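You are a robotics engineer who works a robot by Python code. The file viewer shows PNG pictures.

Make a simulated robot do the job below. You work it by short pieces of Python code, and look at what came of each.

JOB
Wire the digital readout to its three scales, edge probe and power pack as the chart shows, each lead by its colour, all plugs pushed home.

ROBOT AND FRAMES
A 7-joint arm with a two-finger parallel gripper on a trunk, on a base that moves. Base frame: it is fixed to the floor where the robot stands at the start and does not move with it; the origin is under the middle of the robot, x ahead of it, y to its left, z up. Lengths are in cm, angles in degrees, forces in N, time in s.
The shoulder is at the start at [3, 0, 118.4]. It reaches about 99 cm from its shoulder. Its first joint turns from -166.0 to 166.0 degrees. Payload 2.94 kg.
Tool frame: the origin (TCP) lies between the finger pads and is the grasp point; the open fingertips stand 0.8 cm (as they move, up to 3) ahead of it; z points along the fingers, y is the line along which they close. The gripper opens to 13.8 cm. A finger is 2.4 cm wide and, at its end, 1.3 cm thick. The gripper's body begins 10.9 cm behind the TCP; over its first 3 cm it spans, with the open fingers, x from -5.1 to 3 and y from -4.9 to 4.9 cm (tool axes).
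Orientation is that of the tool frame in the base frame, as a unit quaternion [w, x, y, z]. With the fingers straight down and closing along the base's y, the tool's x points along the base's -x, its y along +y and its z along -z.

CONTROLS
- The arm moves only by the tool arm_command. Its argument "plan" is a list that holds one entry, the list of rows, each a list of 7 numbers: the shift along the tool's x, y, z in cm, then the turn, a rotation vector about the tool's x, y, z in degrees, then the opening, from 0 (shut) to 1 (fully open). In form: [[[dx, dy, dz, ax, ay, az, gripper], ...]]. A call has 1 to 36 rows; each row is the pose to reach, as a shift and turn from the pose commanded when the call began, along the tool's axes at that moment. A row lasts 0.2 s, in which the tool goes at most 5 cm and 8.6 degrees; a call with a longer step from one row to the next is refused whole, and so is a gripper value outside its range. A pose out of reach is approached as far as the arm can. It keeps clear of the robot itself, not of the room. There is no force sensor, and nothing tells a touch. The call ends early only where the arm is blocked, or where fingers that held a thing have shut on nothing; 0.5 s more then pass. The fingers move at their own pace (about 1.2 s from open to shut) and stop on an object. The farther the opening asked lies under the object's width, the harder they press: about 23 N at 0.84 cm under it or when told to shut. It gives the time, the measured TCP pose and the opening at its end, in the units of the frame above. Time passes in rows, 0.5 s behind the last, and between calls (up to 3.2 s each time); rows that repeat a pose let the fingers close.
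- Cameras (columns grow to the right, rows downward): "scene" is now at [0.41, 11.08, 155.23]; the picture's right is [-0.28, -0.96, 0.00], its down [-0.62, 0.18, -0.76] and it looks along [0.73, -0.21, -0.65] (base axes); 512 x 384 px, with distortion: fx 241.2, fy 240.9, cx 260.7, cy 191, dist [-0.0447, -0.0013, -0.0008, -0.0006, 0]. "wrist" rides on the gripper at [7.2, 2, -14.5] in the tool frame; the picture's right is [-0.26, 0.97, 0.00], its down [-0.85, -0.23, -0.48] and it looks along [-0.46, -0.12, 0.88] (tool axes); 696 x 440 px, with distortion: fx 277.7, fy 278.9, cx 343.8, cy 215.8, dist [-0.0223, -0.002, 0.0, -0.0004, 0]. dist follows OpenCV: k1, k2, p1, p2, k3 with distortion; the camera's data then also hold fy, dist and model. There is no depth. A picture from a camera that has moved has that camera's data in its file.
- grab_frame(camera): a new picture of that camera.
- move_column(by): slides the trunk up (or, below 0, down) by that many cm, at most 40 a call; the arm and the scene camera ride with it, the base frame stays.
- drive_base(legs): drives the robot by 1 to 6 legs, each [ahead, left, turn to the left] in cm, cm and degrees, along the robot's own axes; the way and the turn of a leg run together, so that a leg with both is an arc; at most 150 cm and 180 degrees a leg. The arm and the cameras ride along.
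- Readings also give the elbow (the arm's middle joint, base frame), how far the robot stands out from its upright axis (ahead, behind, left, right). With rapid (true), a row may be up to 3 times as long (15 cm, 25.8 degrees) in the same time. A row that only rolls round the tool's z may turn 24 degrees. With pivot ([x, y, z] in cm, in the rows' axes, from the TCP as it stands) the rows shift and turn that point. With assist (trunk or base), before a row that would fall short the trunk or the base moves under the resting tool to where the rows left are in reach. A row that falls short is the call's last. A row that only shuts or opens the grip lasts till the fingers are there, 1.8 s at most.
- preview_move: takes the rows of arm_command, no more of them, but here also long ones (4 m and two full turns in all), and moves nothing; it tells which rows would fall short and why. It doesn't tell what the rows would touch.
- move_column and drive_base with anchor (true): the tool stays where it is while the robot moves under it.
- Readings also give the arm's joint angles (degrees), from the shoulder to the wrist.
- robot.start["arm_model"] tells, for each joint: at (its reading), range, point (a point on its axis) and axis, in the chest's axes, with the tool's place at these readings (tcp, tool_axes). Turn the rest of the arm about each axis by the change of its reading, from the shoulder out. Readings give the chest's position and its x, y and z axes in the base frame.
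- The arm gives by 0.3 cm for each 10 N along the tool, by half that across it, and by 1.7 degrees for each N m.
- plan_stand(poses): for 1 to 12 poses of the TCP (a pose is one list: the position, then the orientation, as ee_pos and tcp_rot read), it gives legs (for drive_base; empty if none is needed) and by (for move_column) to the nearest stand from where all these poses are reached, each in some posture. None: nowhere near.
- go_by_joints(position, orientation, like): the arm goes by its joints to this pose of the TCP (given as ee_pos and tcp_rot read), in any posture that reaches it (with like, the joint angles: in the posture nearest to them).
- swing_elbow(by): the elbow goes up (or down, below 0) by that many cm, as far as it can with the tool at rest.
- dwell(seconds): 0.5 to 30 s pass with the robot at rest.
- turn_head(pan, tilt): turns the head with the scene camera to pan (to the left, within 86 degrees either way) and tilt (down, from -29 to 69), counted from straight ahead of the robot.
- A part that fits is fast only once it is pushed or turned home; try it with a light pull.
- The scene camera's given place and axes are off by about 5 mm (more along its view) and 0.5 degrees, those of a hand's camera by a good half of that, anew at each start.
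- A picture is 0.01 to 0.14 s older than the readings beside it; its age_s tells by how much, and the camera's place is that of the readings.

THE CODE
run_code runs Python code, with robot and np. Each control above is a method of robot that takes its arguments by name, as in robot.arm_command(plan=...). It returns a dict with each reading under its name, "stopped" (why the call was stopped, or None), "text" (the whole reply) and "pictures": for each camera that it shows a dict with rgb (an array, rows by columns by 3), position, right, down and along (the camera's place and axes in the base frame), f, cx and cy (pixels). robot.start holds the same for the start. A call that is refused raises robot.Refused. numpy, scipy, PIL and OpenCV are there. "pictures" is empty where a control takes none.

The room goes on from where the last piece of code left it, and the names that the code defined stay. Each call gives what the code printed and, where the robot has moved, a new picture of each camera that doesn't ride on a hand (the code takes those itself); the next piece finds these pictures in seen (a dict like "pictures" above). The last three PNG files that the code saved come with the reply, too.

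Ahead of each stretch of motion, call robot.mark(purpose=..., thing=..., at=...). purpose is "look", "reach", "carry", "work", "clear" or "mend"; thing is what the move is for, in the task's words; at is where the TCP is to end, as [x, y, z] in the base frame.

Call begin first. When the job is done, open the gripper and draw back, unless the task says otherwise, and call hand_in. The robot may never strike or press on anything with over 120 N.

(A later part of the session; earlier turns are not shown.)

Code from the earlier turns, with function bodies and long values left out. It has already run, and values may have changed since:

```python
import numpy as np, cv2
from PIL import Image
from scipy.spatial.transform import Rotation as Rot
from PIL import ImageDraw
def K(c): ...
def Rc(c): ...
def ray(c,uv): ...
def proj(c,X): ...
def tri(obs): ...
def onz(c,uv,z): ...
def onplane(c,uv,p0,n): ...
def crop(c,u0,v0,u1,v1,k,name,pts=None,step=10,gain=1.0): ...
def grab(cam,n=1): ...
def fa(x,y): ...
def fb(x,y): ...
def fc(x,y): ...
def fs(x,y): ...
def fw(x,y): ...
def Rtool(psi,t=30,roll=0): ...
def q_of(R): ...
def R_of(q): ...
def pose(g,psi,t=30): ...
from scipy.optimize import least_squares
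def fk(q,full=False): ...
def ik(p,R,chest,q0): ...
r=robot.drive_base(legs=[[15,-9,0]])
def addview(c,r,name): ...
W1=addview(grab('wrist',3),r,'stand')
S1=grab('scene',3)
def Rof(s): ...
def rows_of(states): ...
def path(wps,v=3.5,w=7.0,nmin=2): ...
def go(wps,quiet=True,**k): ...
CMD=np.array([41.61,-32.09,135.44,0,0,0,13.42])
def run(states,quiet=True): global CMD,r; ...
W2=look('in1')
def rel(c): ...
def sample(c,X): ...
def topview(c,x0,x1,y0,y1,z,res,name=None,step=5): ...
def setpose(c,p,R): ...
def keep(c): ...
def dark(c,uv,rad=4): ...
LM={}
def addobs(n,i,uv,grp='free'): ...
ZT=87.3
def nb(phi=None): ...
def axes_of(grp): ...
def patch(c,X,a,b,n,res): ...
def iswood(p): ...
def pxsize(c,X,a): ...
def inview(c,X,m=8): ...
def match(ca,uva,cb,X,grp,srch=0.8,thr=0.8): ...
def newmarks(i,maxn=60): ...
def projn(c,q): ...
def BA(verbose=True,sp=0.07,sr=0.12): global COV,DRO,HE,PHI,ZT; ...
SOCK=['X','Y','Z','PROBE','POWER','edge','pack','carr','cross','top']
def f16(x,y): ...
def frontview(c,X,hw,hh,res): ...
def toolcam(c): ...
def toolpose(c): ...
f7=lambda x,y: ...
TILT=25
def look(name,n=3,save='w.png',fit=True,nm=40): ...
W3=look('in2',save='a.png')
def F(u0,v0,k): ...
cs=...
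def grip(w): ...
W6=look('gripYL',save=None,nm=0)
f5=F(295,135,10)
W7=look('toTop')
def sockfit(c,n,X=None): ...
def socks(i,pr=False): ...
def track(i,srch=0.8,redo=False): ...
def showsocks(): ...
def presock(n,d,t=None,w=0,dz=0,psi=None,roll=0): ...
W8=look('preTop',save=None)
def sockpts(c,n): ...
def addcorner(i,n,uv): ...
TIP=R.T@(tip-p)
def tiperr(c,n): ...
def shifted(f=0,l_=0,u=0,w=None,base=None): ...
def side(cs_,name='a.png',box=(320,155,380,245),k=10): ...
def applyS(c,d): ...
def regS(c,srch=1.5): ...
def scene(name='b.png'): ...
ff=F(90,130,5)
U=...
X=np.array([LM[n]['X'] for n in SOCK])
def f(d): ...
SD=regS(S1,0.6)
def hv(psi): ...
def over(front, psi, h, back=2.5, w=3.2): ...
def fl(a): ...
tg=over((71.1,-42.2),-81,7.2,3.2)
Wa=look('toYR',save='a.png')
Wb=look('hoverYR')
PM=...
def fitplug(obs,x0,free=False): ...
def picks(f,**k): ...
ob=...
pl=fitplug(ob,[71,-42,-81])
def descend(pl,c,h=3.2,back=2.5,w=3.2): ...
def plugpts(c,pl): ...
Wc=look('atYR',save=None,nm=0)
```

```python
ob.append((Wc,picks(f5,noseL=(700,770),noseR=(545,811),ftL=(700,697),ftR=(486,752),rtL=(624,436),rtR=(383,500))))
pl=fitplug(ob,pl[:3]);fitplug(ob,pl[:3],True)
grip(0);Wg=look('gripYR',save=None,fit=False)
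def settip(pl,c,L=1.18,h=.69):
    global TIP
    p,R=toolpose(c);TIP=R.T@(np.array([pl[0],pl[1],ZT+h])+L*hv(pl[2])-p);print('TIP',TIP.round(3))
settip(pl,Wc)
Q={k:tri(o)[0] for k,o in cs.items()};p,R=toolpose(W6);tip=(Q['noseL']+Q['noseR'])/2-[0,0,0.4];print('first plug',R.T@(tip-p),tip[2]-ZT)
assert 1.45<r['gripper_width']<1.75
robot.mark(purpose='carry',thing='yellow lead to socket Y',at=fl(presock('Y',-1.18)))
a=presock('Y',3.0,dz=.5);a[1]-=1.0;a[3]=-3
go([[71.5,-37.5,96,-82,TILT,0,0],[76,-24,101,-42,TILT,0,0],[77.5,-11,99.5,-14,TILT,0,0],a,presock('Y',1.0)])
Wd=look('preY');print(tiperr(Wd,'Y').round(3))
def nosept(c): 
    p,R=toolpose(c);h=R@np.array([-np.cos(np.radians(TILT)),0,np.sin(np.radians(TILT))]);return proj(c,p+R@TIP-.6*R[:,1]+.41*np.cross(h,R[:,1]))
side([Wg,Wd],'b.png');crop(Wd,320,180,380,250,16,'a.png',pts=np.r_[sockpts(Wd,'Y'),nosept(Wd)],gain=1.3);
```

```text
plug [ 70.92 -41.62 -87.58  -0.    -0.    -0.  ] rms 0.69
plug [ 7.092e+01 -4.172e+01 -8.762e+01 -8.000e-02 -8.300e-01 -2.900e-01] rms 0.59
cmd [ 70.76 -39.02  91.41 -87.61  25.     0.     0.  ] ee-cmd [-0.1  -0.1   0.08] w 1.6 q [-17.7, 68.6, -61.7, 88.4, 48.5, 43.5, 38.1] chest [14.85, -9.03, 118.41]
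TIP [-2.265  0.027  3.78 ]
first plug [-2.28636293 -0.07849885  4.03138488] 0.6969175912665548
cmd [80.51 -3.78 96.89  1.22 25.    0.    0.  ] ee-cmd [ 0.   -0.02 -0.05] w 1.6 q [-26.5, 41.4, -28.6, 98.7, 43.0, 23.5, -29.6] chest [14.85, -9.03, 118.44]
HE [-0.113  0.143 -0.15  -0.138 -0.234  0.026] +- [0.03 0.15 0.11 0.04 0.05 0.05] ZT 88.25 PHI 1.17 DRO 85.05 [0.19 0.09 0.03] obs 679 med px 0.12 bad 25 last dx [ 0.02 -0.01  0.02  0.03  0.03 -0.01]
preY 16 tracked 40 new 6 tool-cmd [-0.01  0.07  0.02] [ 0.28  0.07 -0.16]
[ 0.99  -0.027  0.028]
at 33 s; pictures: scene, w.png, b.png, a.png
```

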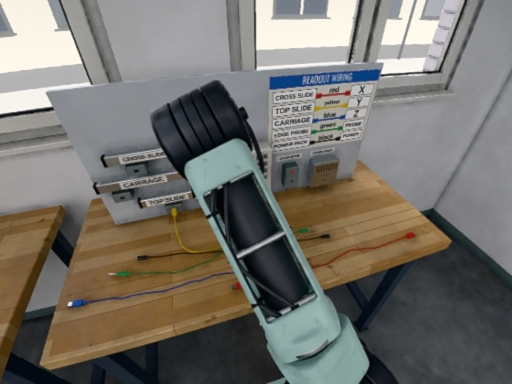

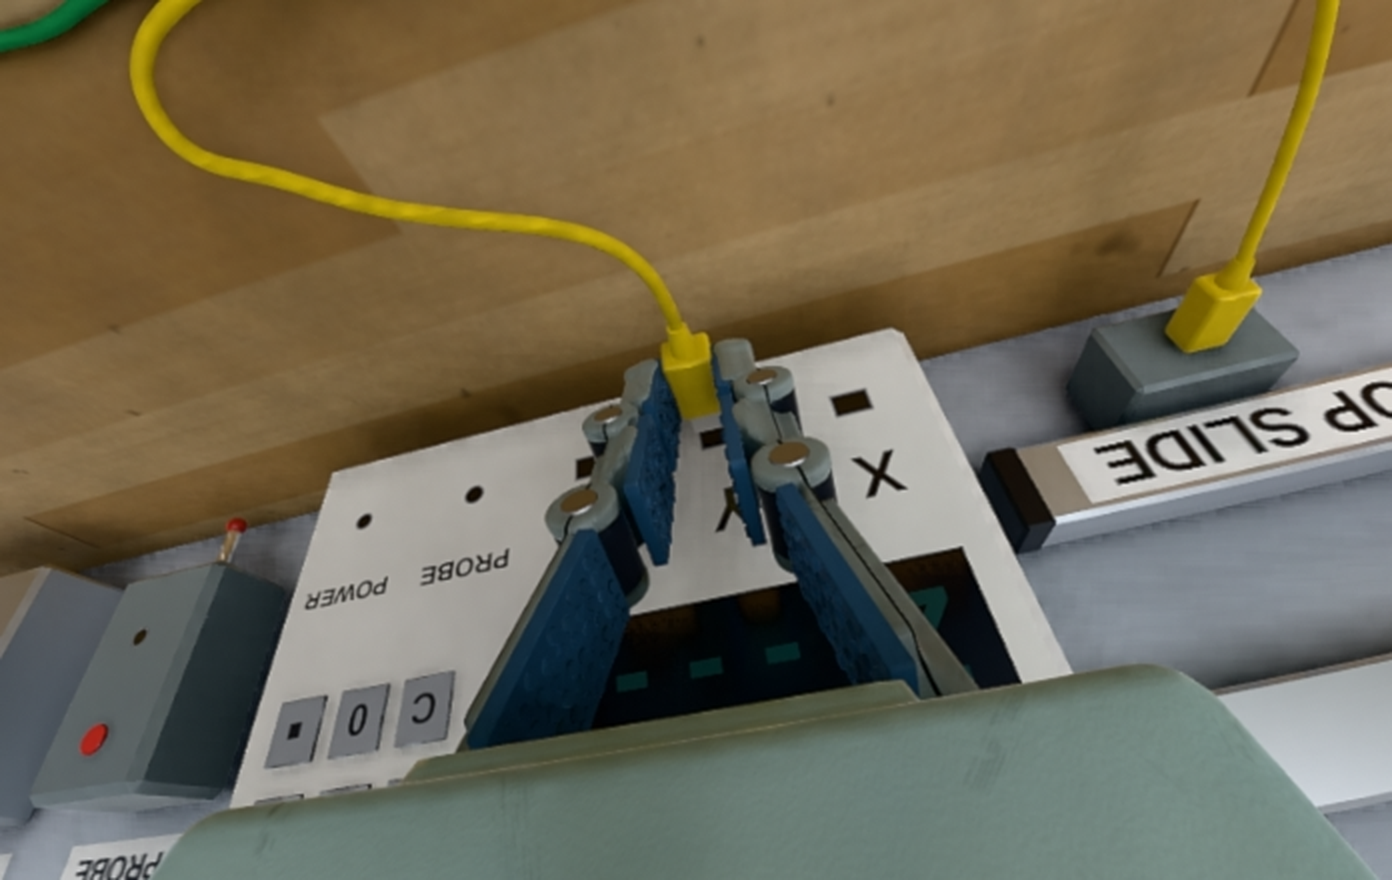

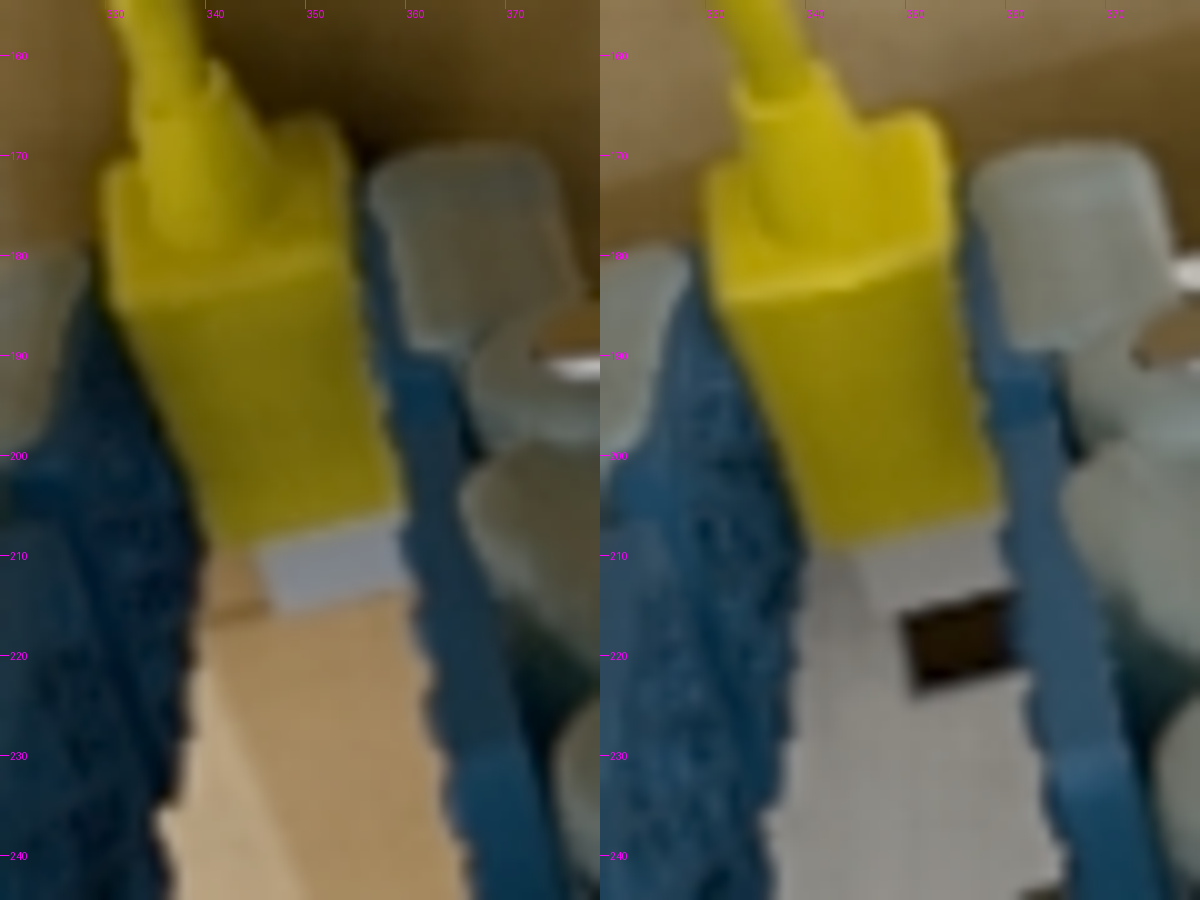

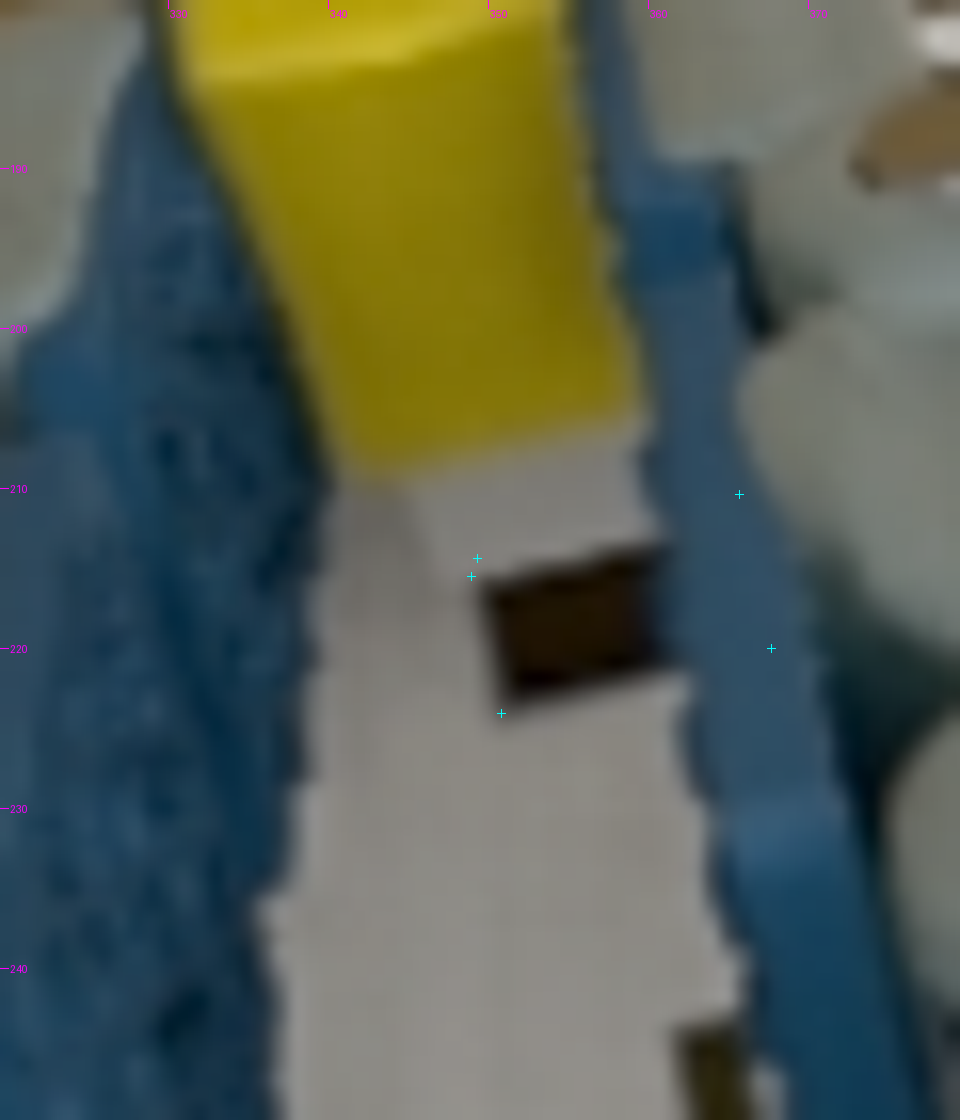

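```python
TIP[1]=-0.07
def insert(n,c,thing,L=1.18,over_=0.48,first=0.6,dz=0.0):
    e=tiperr(c,n);print('err',e.round(3));base=shifted(e[0],e[1],e[2]+dz);nn,_=nb()
    e0=(np.array(r['ee_pos'])-CMD[:3])@nn
    robot.mark(purpose='work',thing=thing,at=fl(shifted(L,base=base)))
    run([shifted(f,0,-.03*(f>0),base=base) for f in (-.45,-.1,.25,first)])
    lag=e0-(np.array(r['ee_pos'])-CMD[:3])@nn;print('lag',round(lag,2))
    if lag>0.4: raise RuntimeError('nose did not enter')
    k=max(3,int(np.ceil((L+over_-first)/.5)))
    run([shifted(f,0,-.05-.07*(f>L+.2),base=base) for f in np.linspace(first,L+over_,k+1)[1:]])
    c1=look('home'+n,save=None,nm=0);d=tiperr(c1,n);print('home',d.round(3),'lag',round(e0-(np.array(r['ee_pos'])-CMD[:3])@nn,2))
    return base,c1,-d[0]
def pull(n,base,depth):
    run([shifted(depth+.12,0,-.04,base=base),shifted(depth-.12,0,.02,base=base)])
    c2=look('pull'+n,save=None,nm=0);print('pull',tiperr(c2,n).round(3));return c2
base,c1,dp=insert('Y',Wd,'yellow plug into socket Y')
side([Wd,c1])
assert dp>1.08
c2=pull('Y',base,dp);side([Wd,c1,c2],k=8);S=scene()
```

```text
err [0.99  0.07  0.028]
cmd [82.09 -3.68 96.88  1.22 25.    0.    0.  ] ee-cmd [-0.3   0.03  0.04] w 1.6 q [-26.9, 43.6, -30.0, 94.9, 41.7, 26.0, -27.5] chest [14.82, -9.02, 118.45]
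lag 0.31
cmd [83.15 -3.66 96.79  1.22 25.    0.    0.  ] ee-cmd [-0.5   0.09  0.23] w 1.6 q [-26.6, 44.8, -30.3, 92.5, 41.3, 27.5, -26.5] chest [14.92, -9.08, 118.35]
HE [-0.113  0.151 -0.152 -0.119 -0.235  0.029] +- [0.03 0.15 0.11 0.04 0.05 0.05] ZT 88.26 PHI 1.16 DRO 85.06 [0.19 0.09 0.03] obs 732 med px 0.13 bad 32 last dx [-0.03 -0.01 -0.05  0.06  0.13 -0.07]
homeY 17 tracked 44 new 0 tool-cmd [-0.53  0.11  0.19] [-0.15  0.77 -0.08]
home [-1.108e+00 -3.300e-02  1.000e-03] lag 0.51
cmd [82.48 -3.67 96.93  1.22 25.    0.    0.  ] ee-cmd [0.17 0.1  0.07] w 1.6 q [-26.6, 44.3, -29.9, 93.5, 41.5, 26.4, -27.0] chest [15.12, -9.03, 118.43]
HE [-0.108  0.159 -0.15  -0.112 -0.244  0.033] +- [0.03 0.15 0.11 0.04 0.05 0.05] ZT 88.27 PHI 1.15 DRO 85.05 [0.19 0.08 0.03] obs 780 med px 0.13 bad 34 last dx [ 0.09  0.04  0.   -0.04 -0.03 -0.11]
pullY 18 tracked 43 new 0 tool-cmd [0.13 0.12 0.03] [-0.19  0.32 -0.08]
pull [-1.13  -0.032 -0.003]
at 36 s; pictures: scene, a.png, b.png
```

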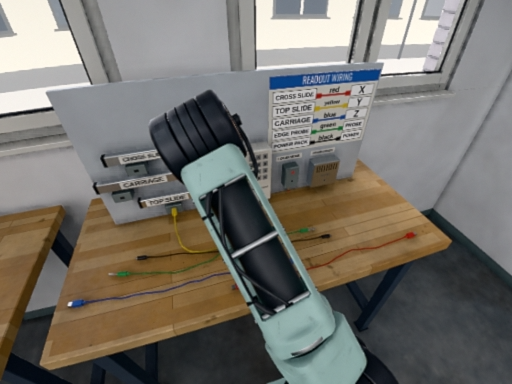

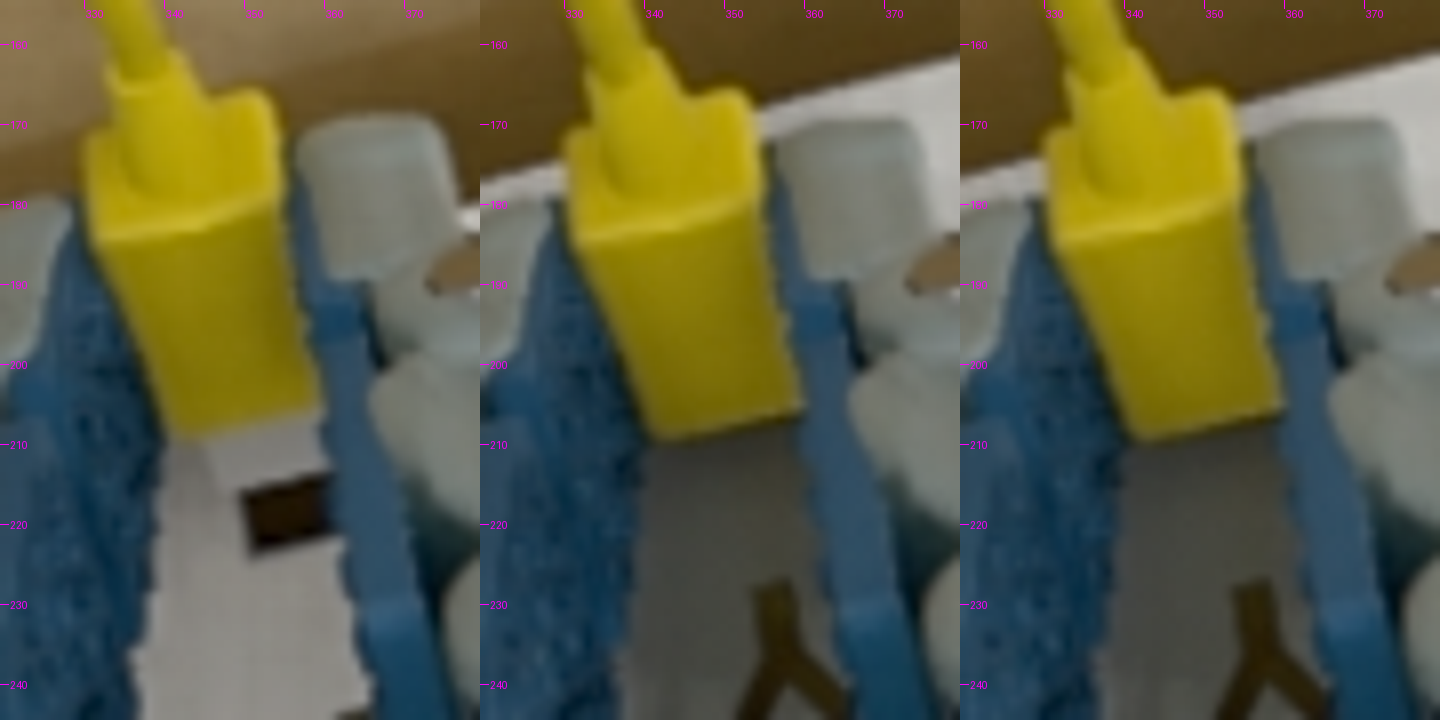

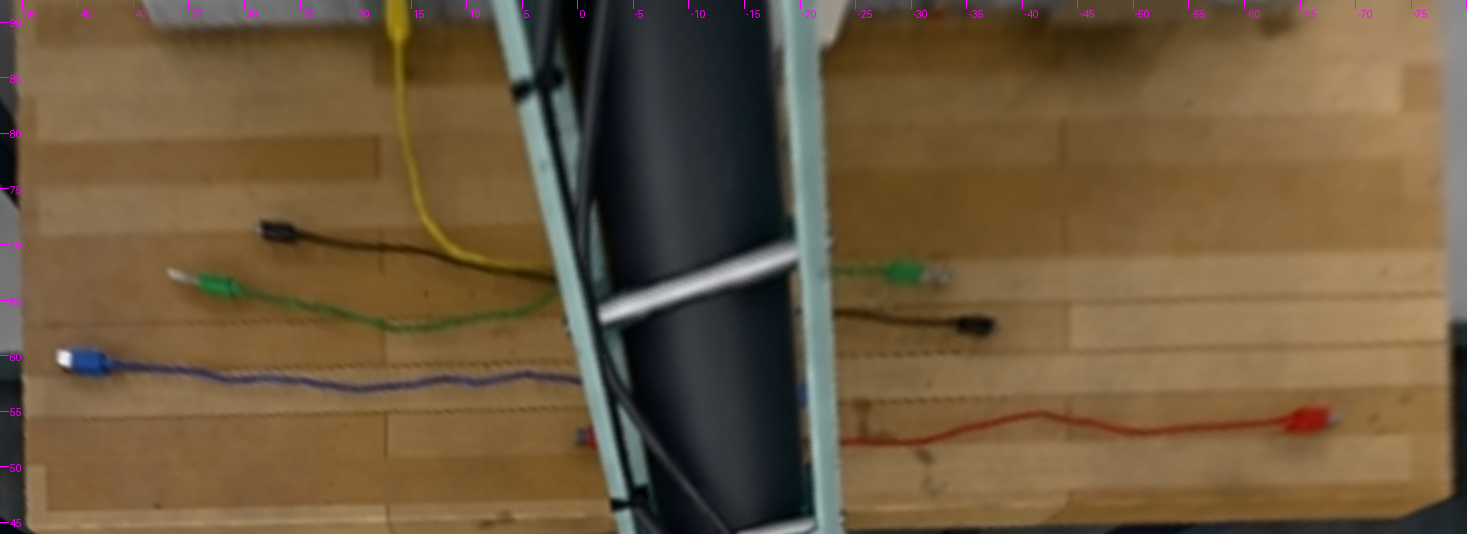

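```python
def cropX(c,X,h,k,pts=None,gain=1.3):
    u,v=proj(c,X)[0];u,v=int(u),int(v);return np.array(crop(c,u-h,v-h,u+h,v+h,k,None,pts=pts,gain=gain))
ang=np.arange(48)*2*np.pi/48
def ring(x,rr): return np.stack([np.full(48,x),rr*np.cos(ang),rr*np.sin(ang)],1)
def rbox(x0,x1,w,h,b):
    return np.array([[x-sx*b*(k!=0),sy*(w-b*(k!=1)),sz*(h-b*(k!=2))] for x,sx in((x0,-1),(x1,1)) for sy in(-1,1) for sz in(-1,1) for k in range(3)])
def parts(kind,g):
    if kind=='rect': return [rbox(-g[0],0,g[1],g[2],.08),rbox(0,g[3],.6,.4,.005),np.r_[ring(-g[0],.45),ring(-g[0]-1,.3)]]
    return [np.r_[ring(0,g[1]-.04),ring(-.04,g[1]),ring(-g[0]+.04,g[1]),ring(-g[0],g[1]-.04)],np.r_[ring(0,g[2]),ring(g[3],g[2])],np.r_[ring(-g[0],.48),ring(-g[0]-1.2,.3)]]
from scipy.spatial import ConvexHull
def ppose(p): return np.array([p[0],p[1],ZT+p[3]]),Rot.from_euler('ZYX',[p[2],p[4],p[5]],degrees=True).as_matrix()
def pparts(c,kind,p,g):
    o,R=ppose(p);Rr=Rc(c);return [projn(c,(o+V@R.T-c['position'])@Rr) for V in parts(kind,g)]
def contour(c,kind,p,g):
    PP=pparts(c,kind,p,g);H=[ConvexHull(a) for a in PP];out=[]
    for k in (0,1):
        vs=H[k].vertices;acc=0
        for i,j in zip(vs,np.roll(vs,-1)):
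            a,b=PP[k][i],PP[k][j];L=np.linalg.norm(b-a);n=np.array([b[1]-a[1],a[0]-b[0]])/L
            while acc<L:
                t=acc/L;q=a+(b-a)*t;acc+=1.0
                if all((H[m].equations@np.r_[q,1]).max()>1.2 for m in range(3) if m!=k): out.append((k,i,j,t,q,n))
            acc-=L
    return out
def edgefit(cams,kind,p,g,sp,sg=None,its=(3,2,1.5,1.5),mask=None):
    x0=np.r_[p,g].astype(float);x=x0.copy();sig=np.r_[sp,np.full(4,1e-4) if sg is None else sg]
    for rad in its:
        data=[]
        for c in cams:
            C=contour(c,kind,x[:6],x[6:]);C=[e for e in C if 4<e[4][0]<691 and 4<e[4][1]<435 and (mask is None or mask(e[4]))]
            q=np.array([e[4] for e in C]);n=np.array([e[5] for e in C]);s=np.arange(-rad-.5,rad+.51,.1)
            XY=(q[:,None]+s[None,:,None]*n[:,None]).astype(np.float32)
            I=cv2.remap(c['rgb'].astype(np.float32),XY[...,0],XY[...,1],cv2.INTER_CUBIC);D=np.linalg.norm(I[:,10:]-I[:,:-10],axis=2);m=D.argmax(1)
            ok=(m>0)&(m<D.shape[1]-1)&(D.max(1)>10);w=ok*np.clip(D.max(1)/30,0,1)
            data.append((c,np.array([e[:3] for e in C]),np.array([e[3] for e in C]),q+s[m+5][:,None]*n,n,w))
        def f(x):
            o=[]
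            for c,idx,t,tq,n,w in data:
                PP=pparts(c,kind,x[:6],x[6:]);A=np.vstack(PP[:2]);of=idx[:,0]*len(PP[0])
                o.append(w*(((A[of+idx[:,1]]*(1-t[:,None])+A[of+idx[:,2]]*t[:,None])-tq)*n).sum(1)/.35)
            o=np.concatenate(o);return np.r_[np.sign(o)*np.sqrt(2*np.log1p(o*o/2)),2*(x-x0)/sig]
        S_=least_squares(f,x,x_scale=np.minimum(sig,[1,1,10,1,10,10,1,1,1,1]));x=S_.x
    print('fit',x[:6].round(2).tolist(),x[6:].round(3),'med px',np.median(np.abs(S_.fun[S_.fun!=0])).round(2)*.35);return x[:6],x[6:]
def showfit(cams,kind,p,g,name='a.png',h=38,k=7):
    o,R=ppose(p);ims=[]
    for c in cams:
        u,v=[int(a) for a in proj(c,o+R[:,0]*(g[3]-g[0])/2)[0]];im=crop(c,u-h,v-h,u+h,v+h,k,None,gain=1.4);d=ImageDraw.Draw(im)
        for e in contour(c,kind,p,g)[::2]:
            x,y=(e[4][0]-u+h+.5)*k,(e[4][1]-v+h+.5)*k;d.rectangle([x-.6,y-.6,x+.6,y+.6],fill=(0,255,255))
        ims.append(np.array(im))
    Image.fromarray(np.hstack(ims)).save(name)
pBR,gB=edgefit([W2,Wa,Wb],'round',[62.85,-37.0,-93,.7,0,0],[2.8,.7,.275,1.0],[2,2,20,1,10,1e-4],[1,.3,.2,1],its=(6,5,3,2,1.5,1.5));showfit([W2,Wa,Wb],'round',pBR,gB,'a.png')
pGR,gG=edgefit([W2,Wa,Wb],'round',[67.6,-30.2,-91,.75,0,0],[2.8,.75,.317,3.0],[2,2,20,1,10,1e-4],[1,.3,.2,1],its=(6,5,3,2,1.5,1.5));showfit([W2,Wa,Wb],'round',pGR,gG,'b.png')
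pBL,_=edgefit([W7,W8,W3],'round',[71.3,28.0,84,.7,0,0],gB,[2,2,20,1,10,1e-4],its=(8,6,5,3,2,1.5,1.5));showfit([W7,W8,W3],'round',pBL,gB,'c.png')
```

```text
fit [62.7, -37.09, -97.27, 0.73, -0.84, 0.0] [2.815 0.651 0.183 0.776] med px 0.12249999999999998
fit [67.52, -30.58, -93.28, 0.59, 1.71, -0.0] [2.711 0.697 0.274 2.901] med px 0.1925
Traceback (most recent call last):
  File "code36", line 55, in <module>
    pBL,_=edgefit([W7,W8,W3],'round',[71.3,28.0,84,.7,0,0],gB,[2,2,20,1,10,1e-4],its=(8,6,5,3,2,1.5,1.5));showfit([W7,W8,W3],'round',pBL,gB,'c.png')
          ~~~~~~~^^^^^^^^^^^^^^^^^^^^^^^^^^^^^^^^^^^^^^^^^^^^^^^^^^^^^^^^^^^^^^^^^^^^^^^^^^^^^^^^^^^^^^^^
  File "code36", line 33, in edgefit
    XY=(q[:,None]+s[None,:,None]*n[:,None]).astype(np.float32)
                  ~~~~~~~~~~~~~~^~~~~~~~~~
ValueError: operands could not be broadcast together with shapes (1,171,1) (0,1)
at 36 s; pictures: a.png, b.png
```

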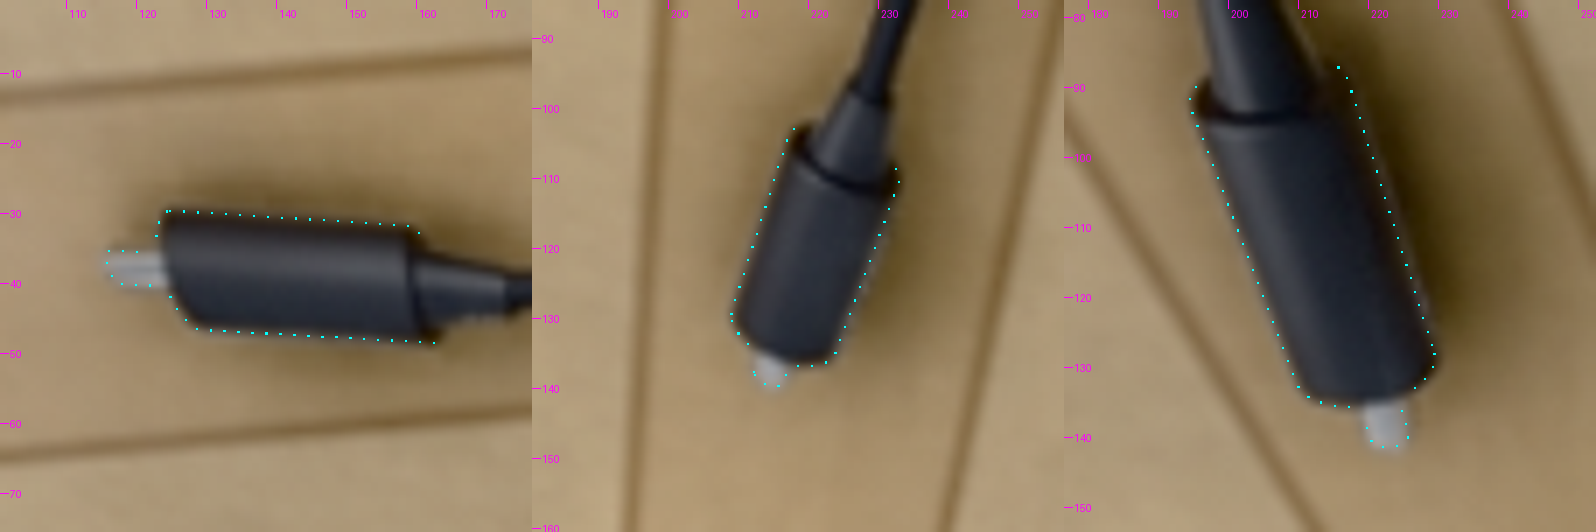

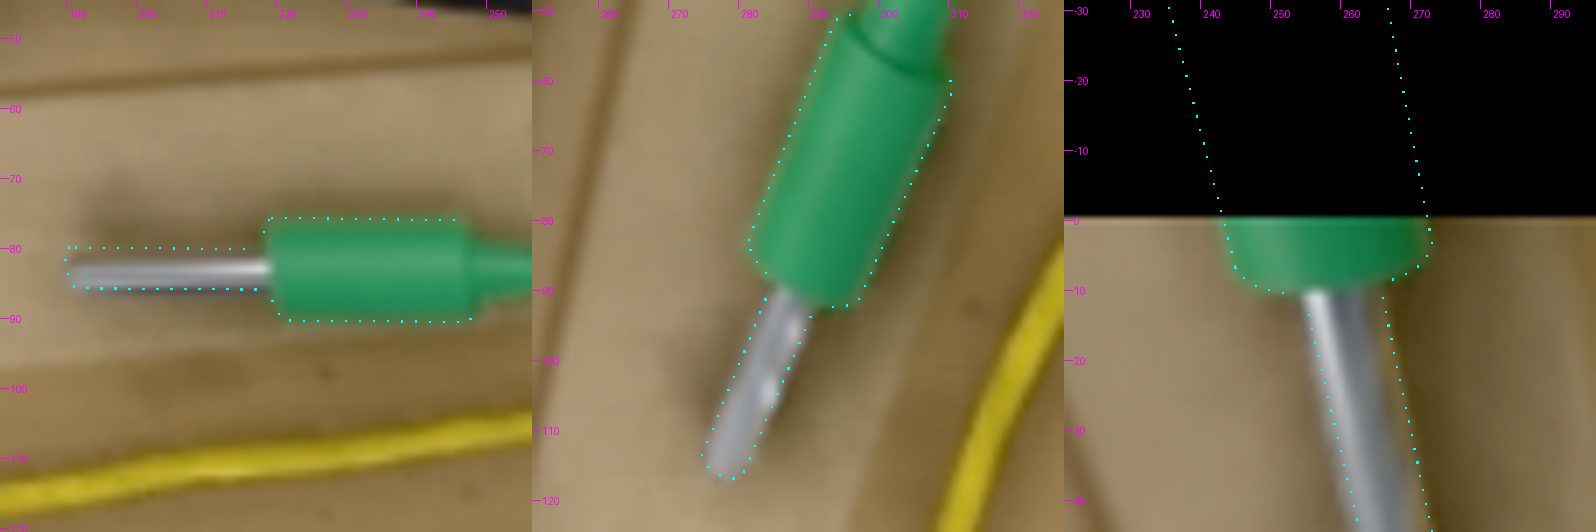

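```python
_contour=contour
def contour(c,kind,p,g):
    C=_contour(c,kind,p,g);return [e for e in C if e[0]==0 or kind=='rect' or SHOWN]
SHOWN=False
_showfit=showfit
def showfit(*a,**k):
    global SHOWN
    SHOWN=True;_showfit(*a,**k);SHOWN=False
gB=np.array([2.8,.65,.275,.95]);gG=np.array([2.8,.7,.317,3.0])
pBL,_=edgefit([W7,W1],'round',[71.3,28.0,84,.65,0,0],gB,[2,2,20,.05,1,1e-4],its=(8,6,5,3,2,1.5,1.5));showfit([W7,W1],'round',pBL,gB,'c.png')
assert abs(pBL[0]-71.3)<1 and abs(pBL[1]-28)<1
robot.mark(purpose='clear',thing='yellow plug in socket Y',at=fl(shifted(-2,0,3.5)))
grip(3.2)
tg=over(pBL[:2],pBL[2],7.0,3.2)
robot.mark(purpose='reach',thing='black lead, left plug',at=fl(tg))
go([shifted(-1.8,0,3.2),[74,9,102,35,TILT,0,3.2],tg]);Wb=look('hoverBL')
pBL,_=edgefit([W7,Wb],'round',pBL,gB,[2,2,20,.5,10,1e-4]);showfit([W7,Wb],'round',pBL,gB,'a.png');S=scene()
```

```text
fit [71.4, 28.42, 82.89, 0.7, -0.48, 0.0] [2.8   0.65  0.275 0.95 ] med px 0.1925
cmd [82.48 -3.67 96.93  1.22 25.    0.    3.2 ] ee-cmd [-0.   -0.2   0.16] w 3.22 q [-26.6, 44.1, -29.9, 93.7, 41.5, 26.4, -27.1] chest [14.96, -9.08, 118.54]
cmd [71.01 25.24 95.27 82.89 25.    0.    3.2 ] ee-cmd [-0.06 -0.    0.16] w 3.22 q [-23.9, 45.9, -0.1, 86.0, 34.4, 40.0, -84.3] chest [14.91, -8.92, 118.3]
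HE [-0.102  0.149 -0.141 -0.118 -0.25   0.044] +- [0.03 0.14 0.11 0.04 0.05 0.05] ZT 88.25 PHI 1.13 DRO 85.06 [0.19 0.08 0.03] obs 793 med px 0.13 bad 34 last dx [-0.04 -0.01  0.09  0.06  0.04  0.02]
hoverBL 19 tracked 11 new 0 tool-cmd [-0.11 -0.06  0.12] [-0.01  0.14  0.04]
fit [71.36, 28.31, 83.4, 0.87, -3.04, 0.0] [2.8   0.65  0.275 0.95 ] med px 0.11199999999999999
at 40 s; pictures: scene, w.png, a.png, b.png
```

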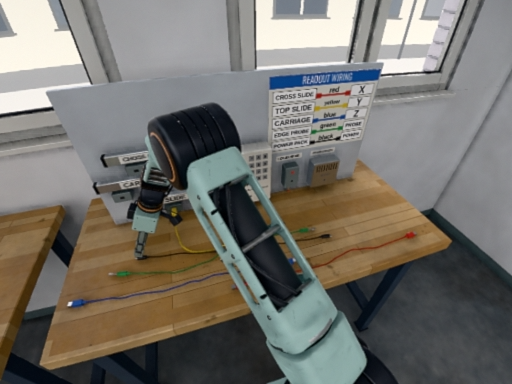

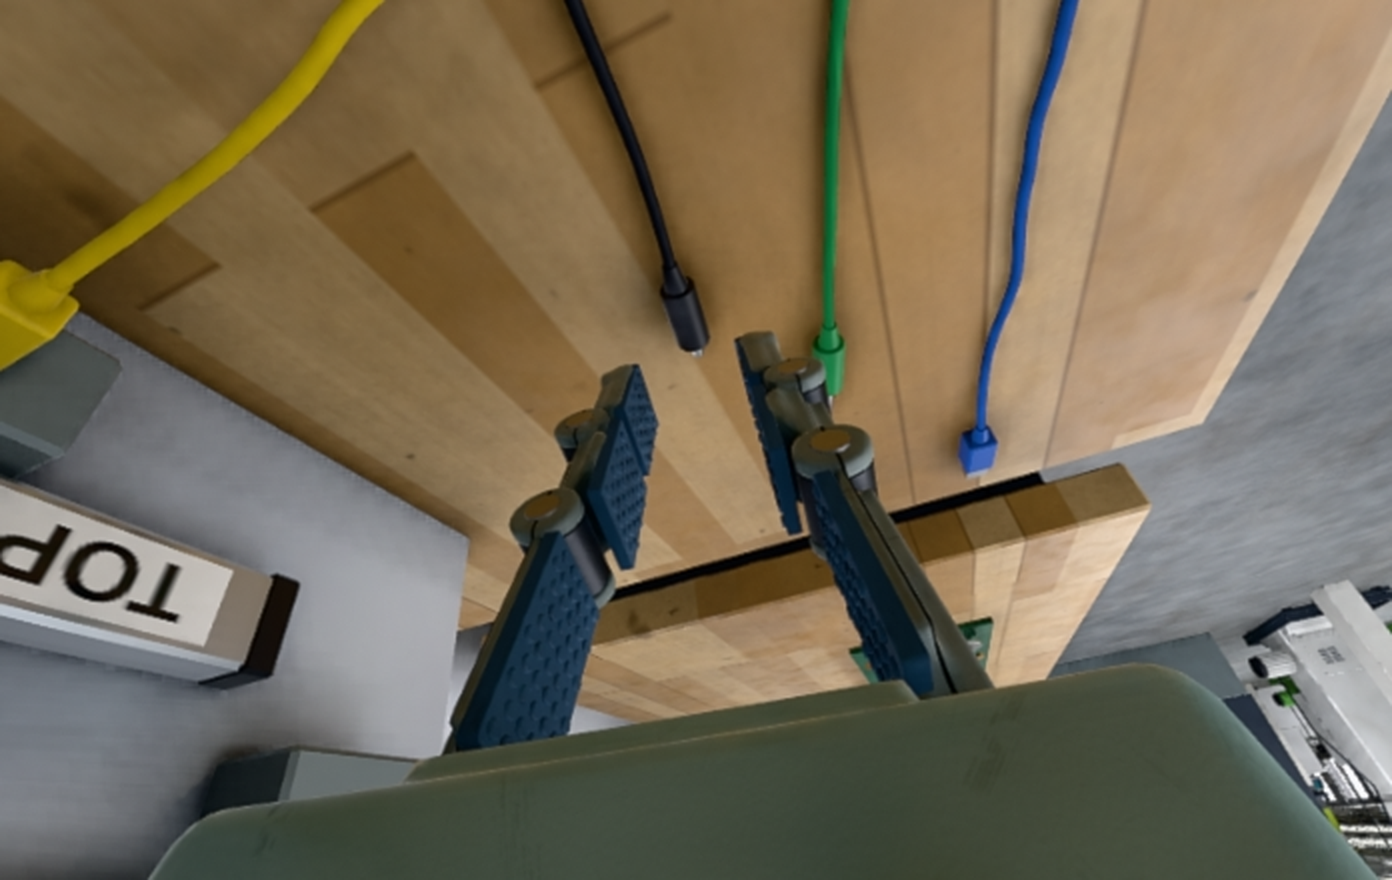

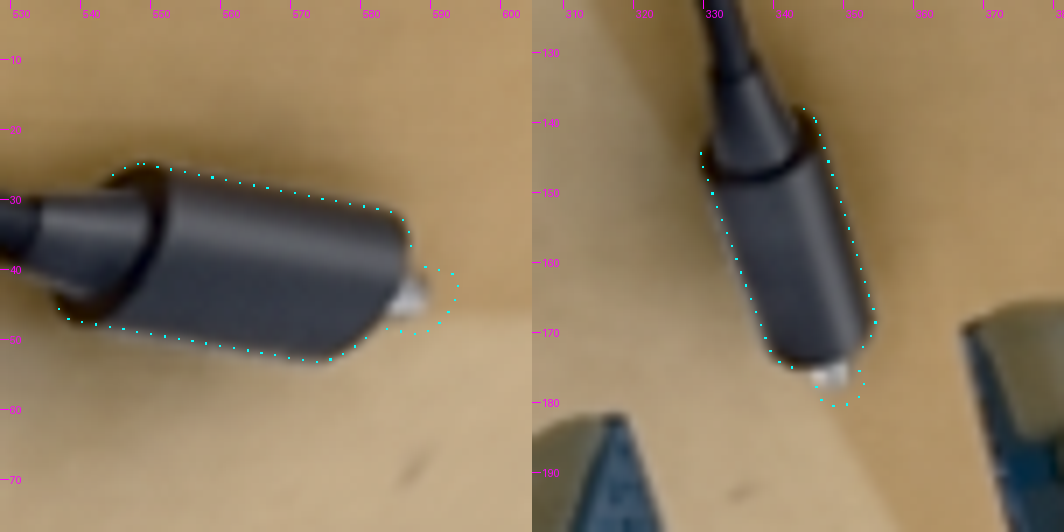

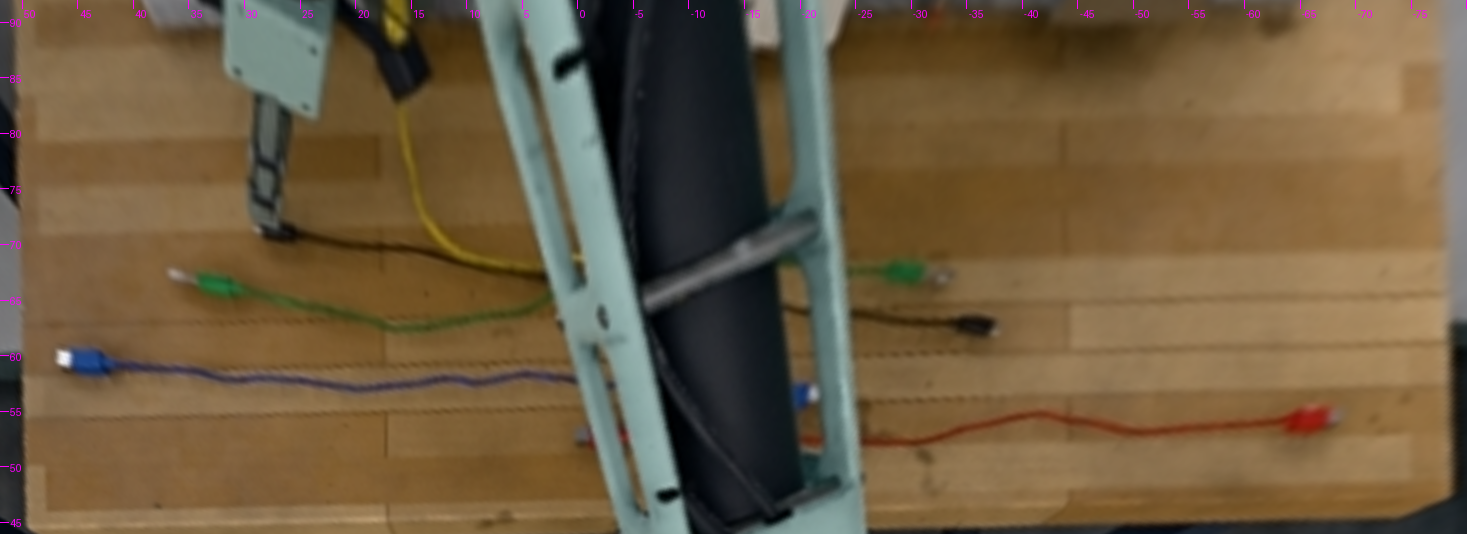

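```python
descend(pBL,Wb,h=3.02,back=2.45,w=3.2);Wc=look('atBL',save=None,nm=0)
print(newmarks(19,150),track(7,0.3),track(8,0.3),track(20,0.3));BA()
pl,_=edgefit([W7,Wb,Wc],'round',pBL,gB,[2,2,20,.5,10,1e-4]);showfit([W7,Wb,Wc],'round',pl,gB,'a.png')
edgefit([W7,Wb,Wc],'round',pl,gB,[2,2,20,.5,10,1e-4],[.3,.1,1e-4,1e-4]);
edgefit([Wc],'round',pl,gB,[2,2,20,.5,10,1e-4]);
```

```text
cmd [71.19 25.93 91.15 83.4  25.    0.    3.2 ] ee-cmd [0.1  0.05 0.14] w 3.22 q [-23.3, 50.8, 1.6, 84.5, 34.9, 36.8, -86.1] chest [14.9, -8.91, 118.3]
HE [-0.104  0.15  -0.146 -0.115 -0.245  0.041] +- [0.03 0.14 0.11 0.04 0.05 0.04] ZT 88.25 PHI 1.14 DRO 85.06 [0.18 0.08 0.03] obs 803 med px 0.13 bad 34 last dx [ 0.02 -0.02 -0.02 -0.02  0.   -0.  ]
atBL 20 tracked 9 new 0 tool-cmd [-0.12 -0.04  0.18] [-0.02  0.11 -0.1 ]
30 21 9 10
HE [-0.105  0.148 -0.146 -0.116 -0.242  0.037] +- [0.03 0.14 0.11 0.04 0.05 0.04] ZT 88.25 PHI 1.14 DRO 85.06 [0.18 0.08 0.03] obs 854 med px 0.13 bad 38 last dx [ 0.04 -0.02 -0.02 -0.    0.04 -0.  ]
fit [71.35, 28.28, 83.32, 0.89, -2.99, 0.0] [2.8   0.65  0.275 0.95 ] med px 0.10149999999999999
fit [71.36, 28.32, 83.25, 0.83, -2.46, 0.0] [2.797 0.659 0.275 0.95 ] med px 0.10149999999999999
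fit [71.34, 28.2, 83.11, 0.95, -1.79, 0.0] [2.8   0.65  0.275 0.95 ] med px 0.08399999999999999
at 41 s; pictures: scene, a.png
```

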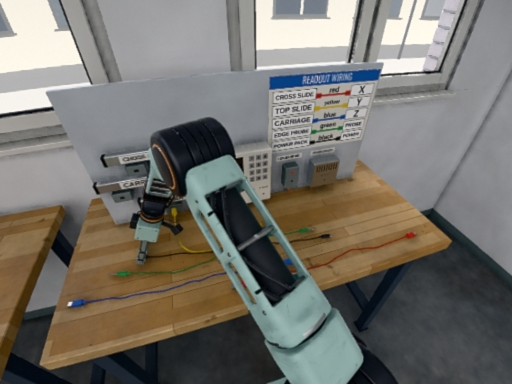

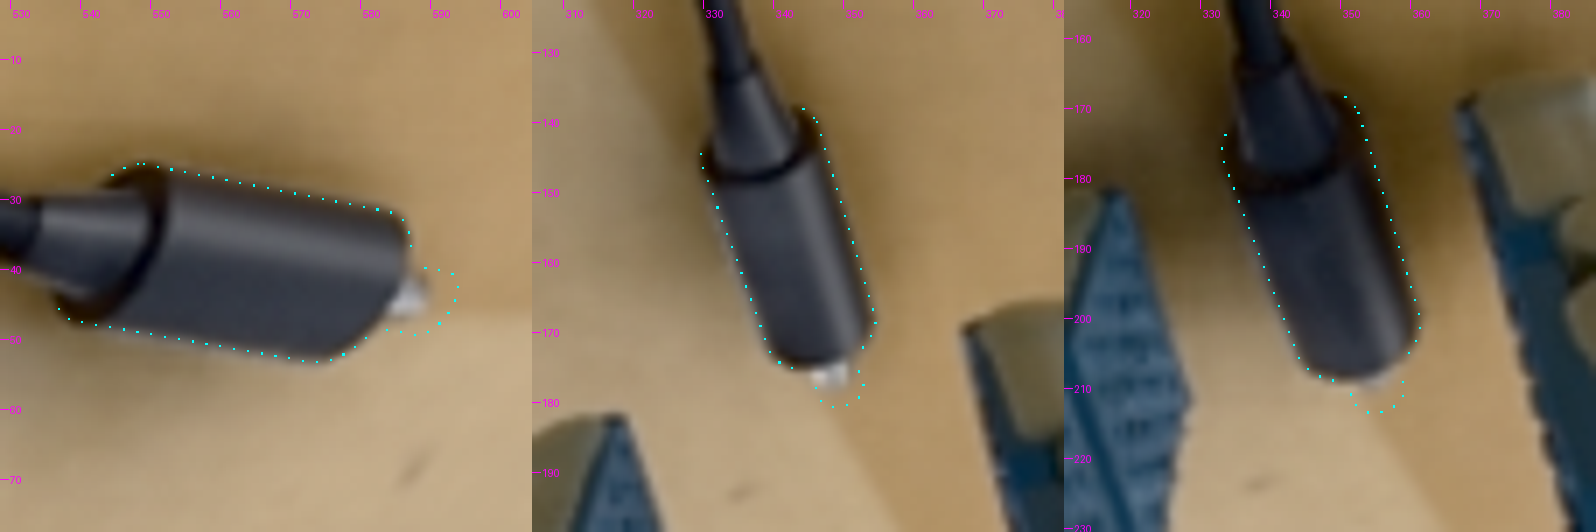

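```python
grip(0);Wg=look('gripBL',save=None,nm=0)
side([Wc,Wg],'a.png',box=(320,150,375,225),k=13)
```

```text
cmd [71.19 25.93 91.15 83.4  25.    0.    0.  ] ee-cmd [0.1  0.05 0.15] w 1.44 q [-23.3, 50.8, 1.6, 84.5, 35.0, 36.8, -86.1] chest [14.91, -8.91, 118.3]
HE [-0.106  0.145 -0.148 -0.115 -0.24   0.036] +- [0.03 0.14 0.11 0.04 0.05 0.04] ZT 88.25 PHI 1.14 DRO 85.05 [0.18 0.08 0.03] obs 874 med px 0.13 bad 43 last dx [ 0.01 -0.02 -0.02 -0.02  0.01 -0.01]
gripBL 21 tracked 19 new 0 tool-cmd [-0.13 -0.05  0.2 ] [-0.01  0.1  -0.11]
at 42 s; pictures: scene, a.png
```

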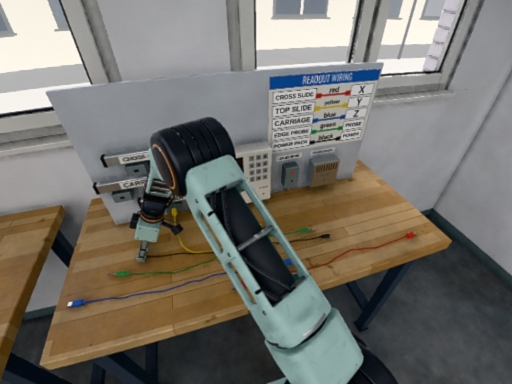

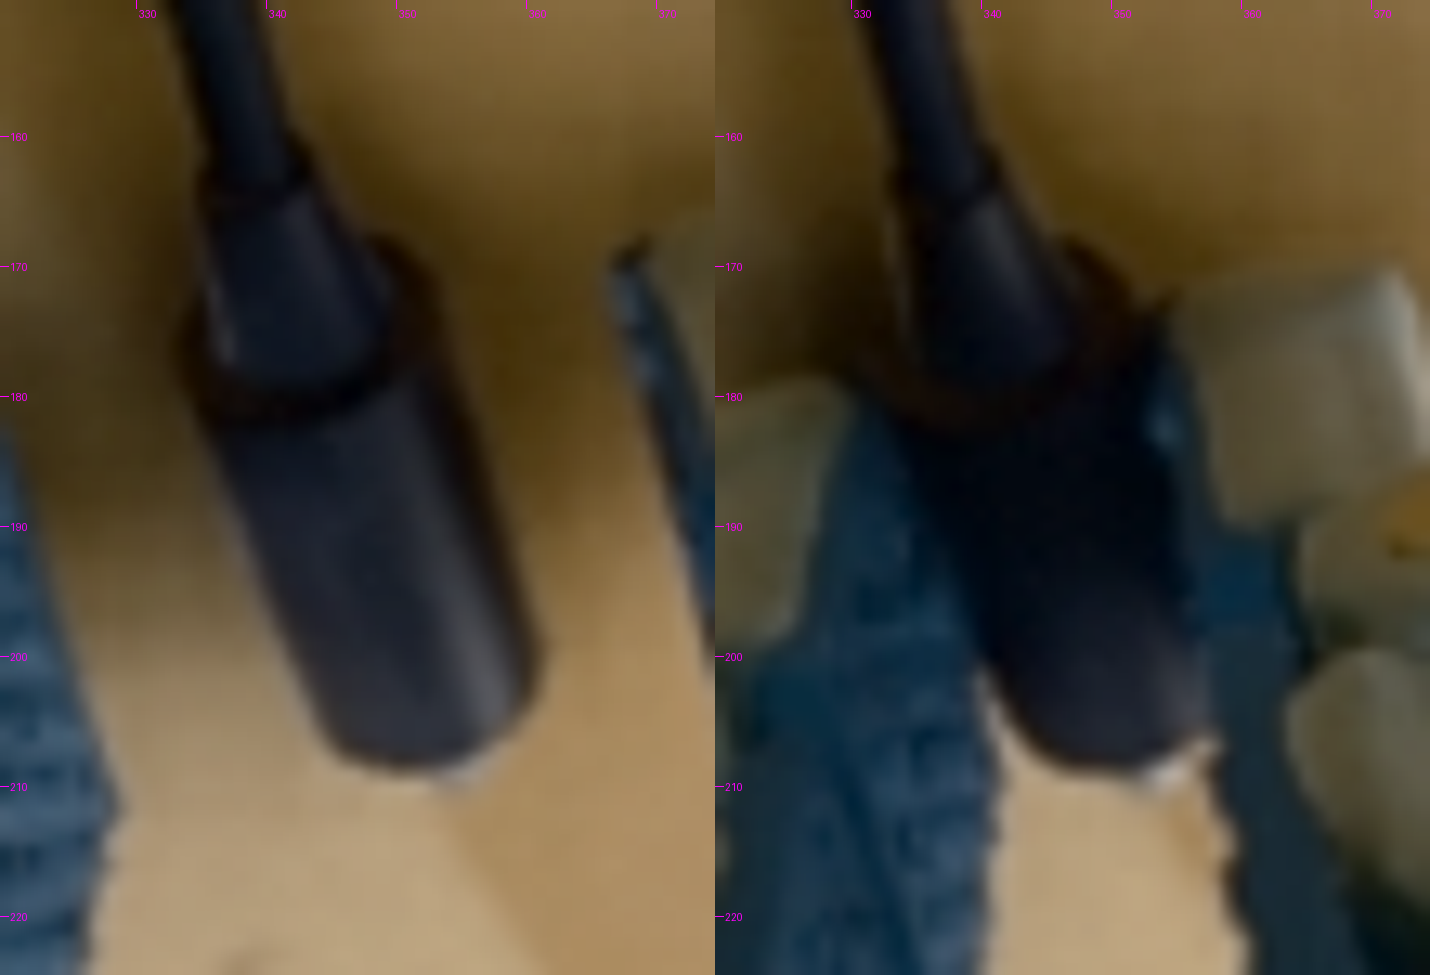

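```python
LB=0.7
settip([71.36,28.32,83.3],Wg,LB,.83);TIP[1]=-0.07
robot.mark(purpose='carry',thing='black lead to socket POWER',at=fl(presock('POWER',-LB)))
a=presock('POWER',3.0,23.5,dz=.6);a[1]+=.5;a[3]=3
go([[69.8,24.5,96,80,TILT,0,0],[67,13,103,58,TILT,0,0],[72,-5,104,25,TILT,0,0],[76.5,-16,100.5,7,24,0,0],a,presock('POWER',1.0,23.5)])
Wd=look('prePOWER');print(tiperr(Wd,'POWER').round(3))
def held(c,L,t=None):
    t=np.radians(TILT if t is None else t);p,R=toolpose(c);h=R@np.array([-np.cos(t),0,np.sin(t)]);o=p+R@TIP-L*h
    return np.array([o[0],o[1],np.degrees(np.arctan2(h[1],h[0])),o[2]-ZT,-np.degrees(np.arcsin(h[2])),0])
def heldpts(c,kind,g,L,t=None): return np.array([e[4] for e in _contour(c,kind,held(c,L,t),g)[::4]])
gB=np.array([2.8,.66,.275,LB])
crop(Wd,320,160,380,240,14,'a.png',pts=np.r_[sockpts(Wd,'POWER'),heldpts(Wd,'round',gB,LB,23.5)],gain=1.4);S=scene()
```

```text
TIP [-1.902 -0.014  3.384]
cmd [ 81.38 -19.23  96.78   1.14  23.5    0.     0.  ] ee-cmd [-0.03  0.06  0.15] w 1.44 q [-7.2, 43.2, -25.9, 93.4, 46.3, 30.0, -47.3] chest [14.91, -8.91, 118.31]
HE [-0.108  0.154 -0.151 -0.113 -0.247  0.031] +- [0.03 0.14 0.11 0.03 0.05 0.04] ZT 88.26 PHI 1.16 DRO 85.05 [0.18 0.08 0.03] obs 922 med px 0.14 bad 50 last dx [-0.02 -0.08 -0.03 -0.14  0.05 -0.16]
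prePOWER 22 tracked 42 new 2 tool-cmd [-0.08  0.12  0.1 ] [-0.19 -0.19 -0.16]
[ 1.048 -0.059 -0.057]
at 47 s; pictures: scene, w.png, a.png, b.png
```

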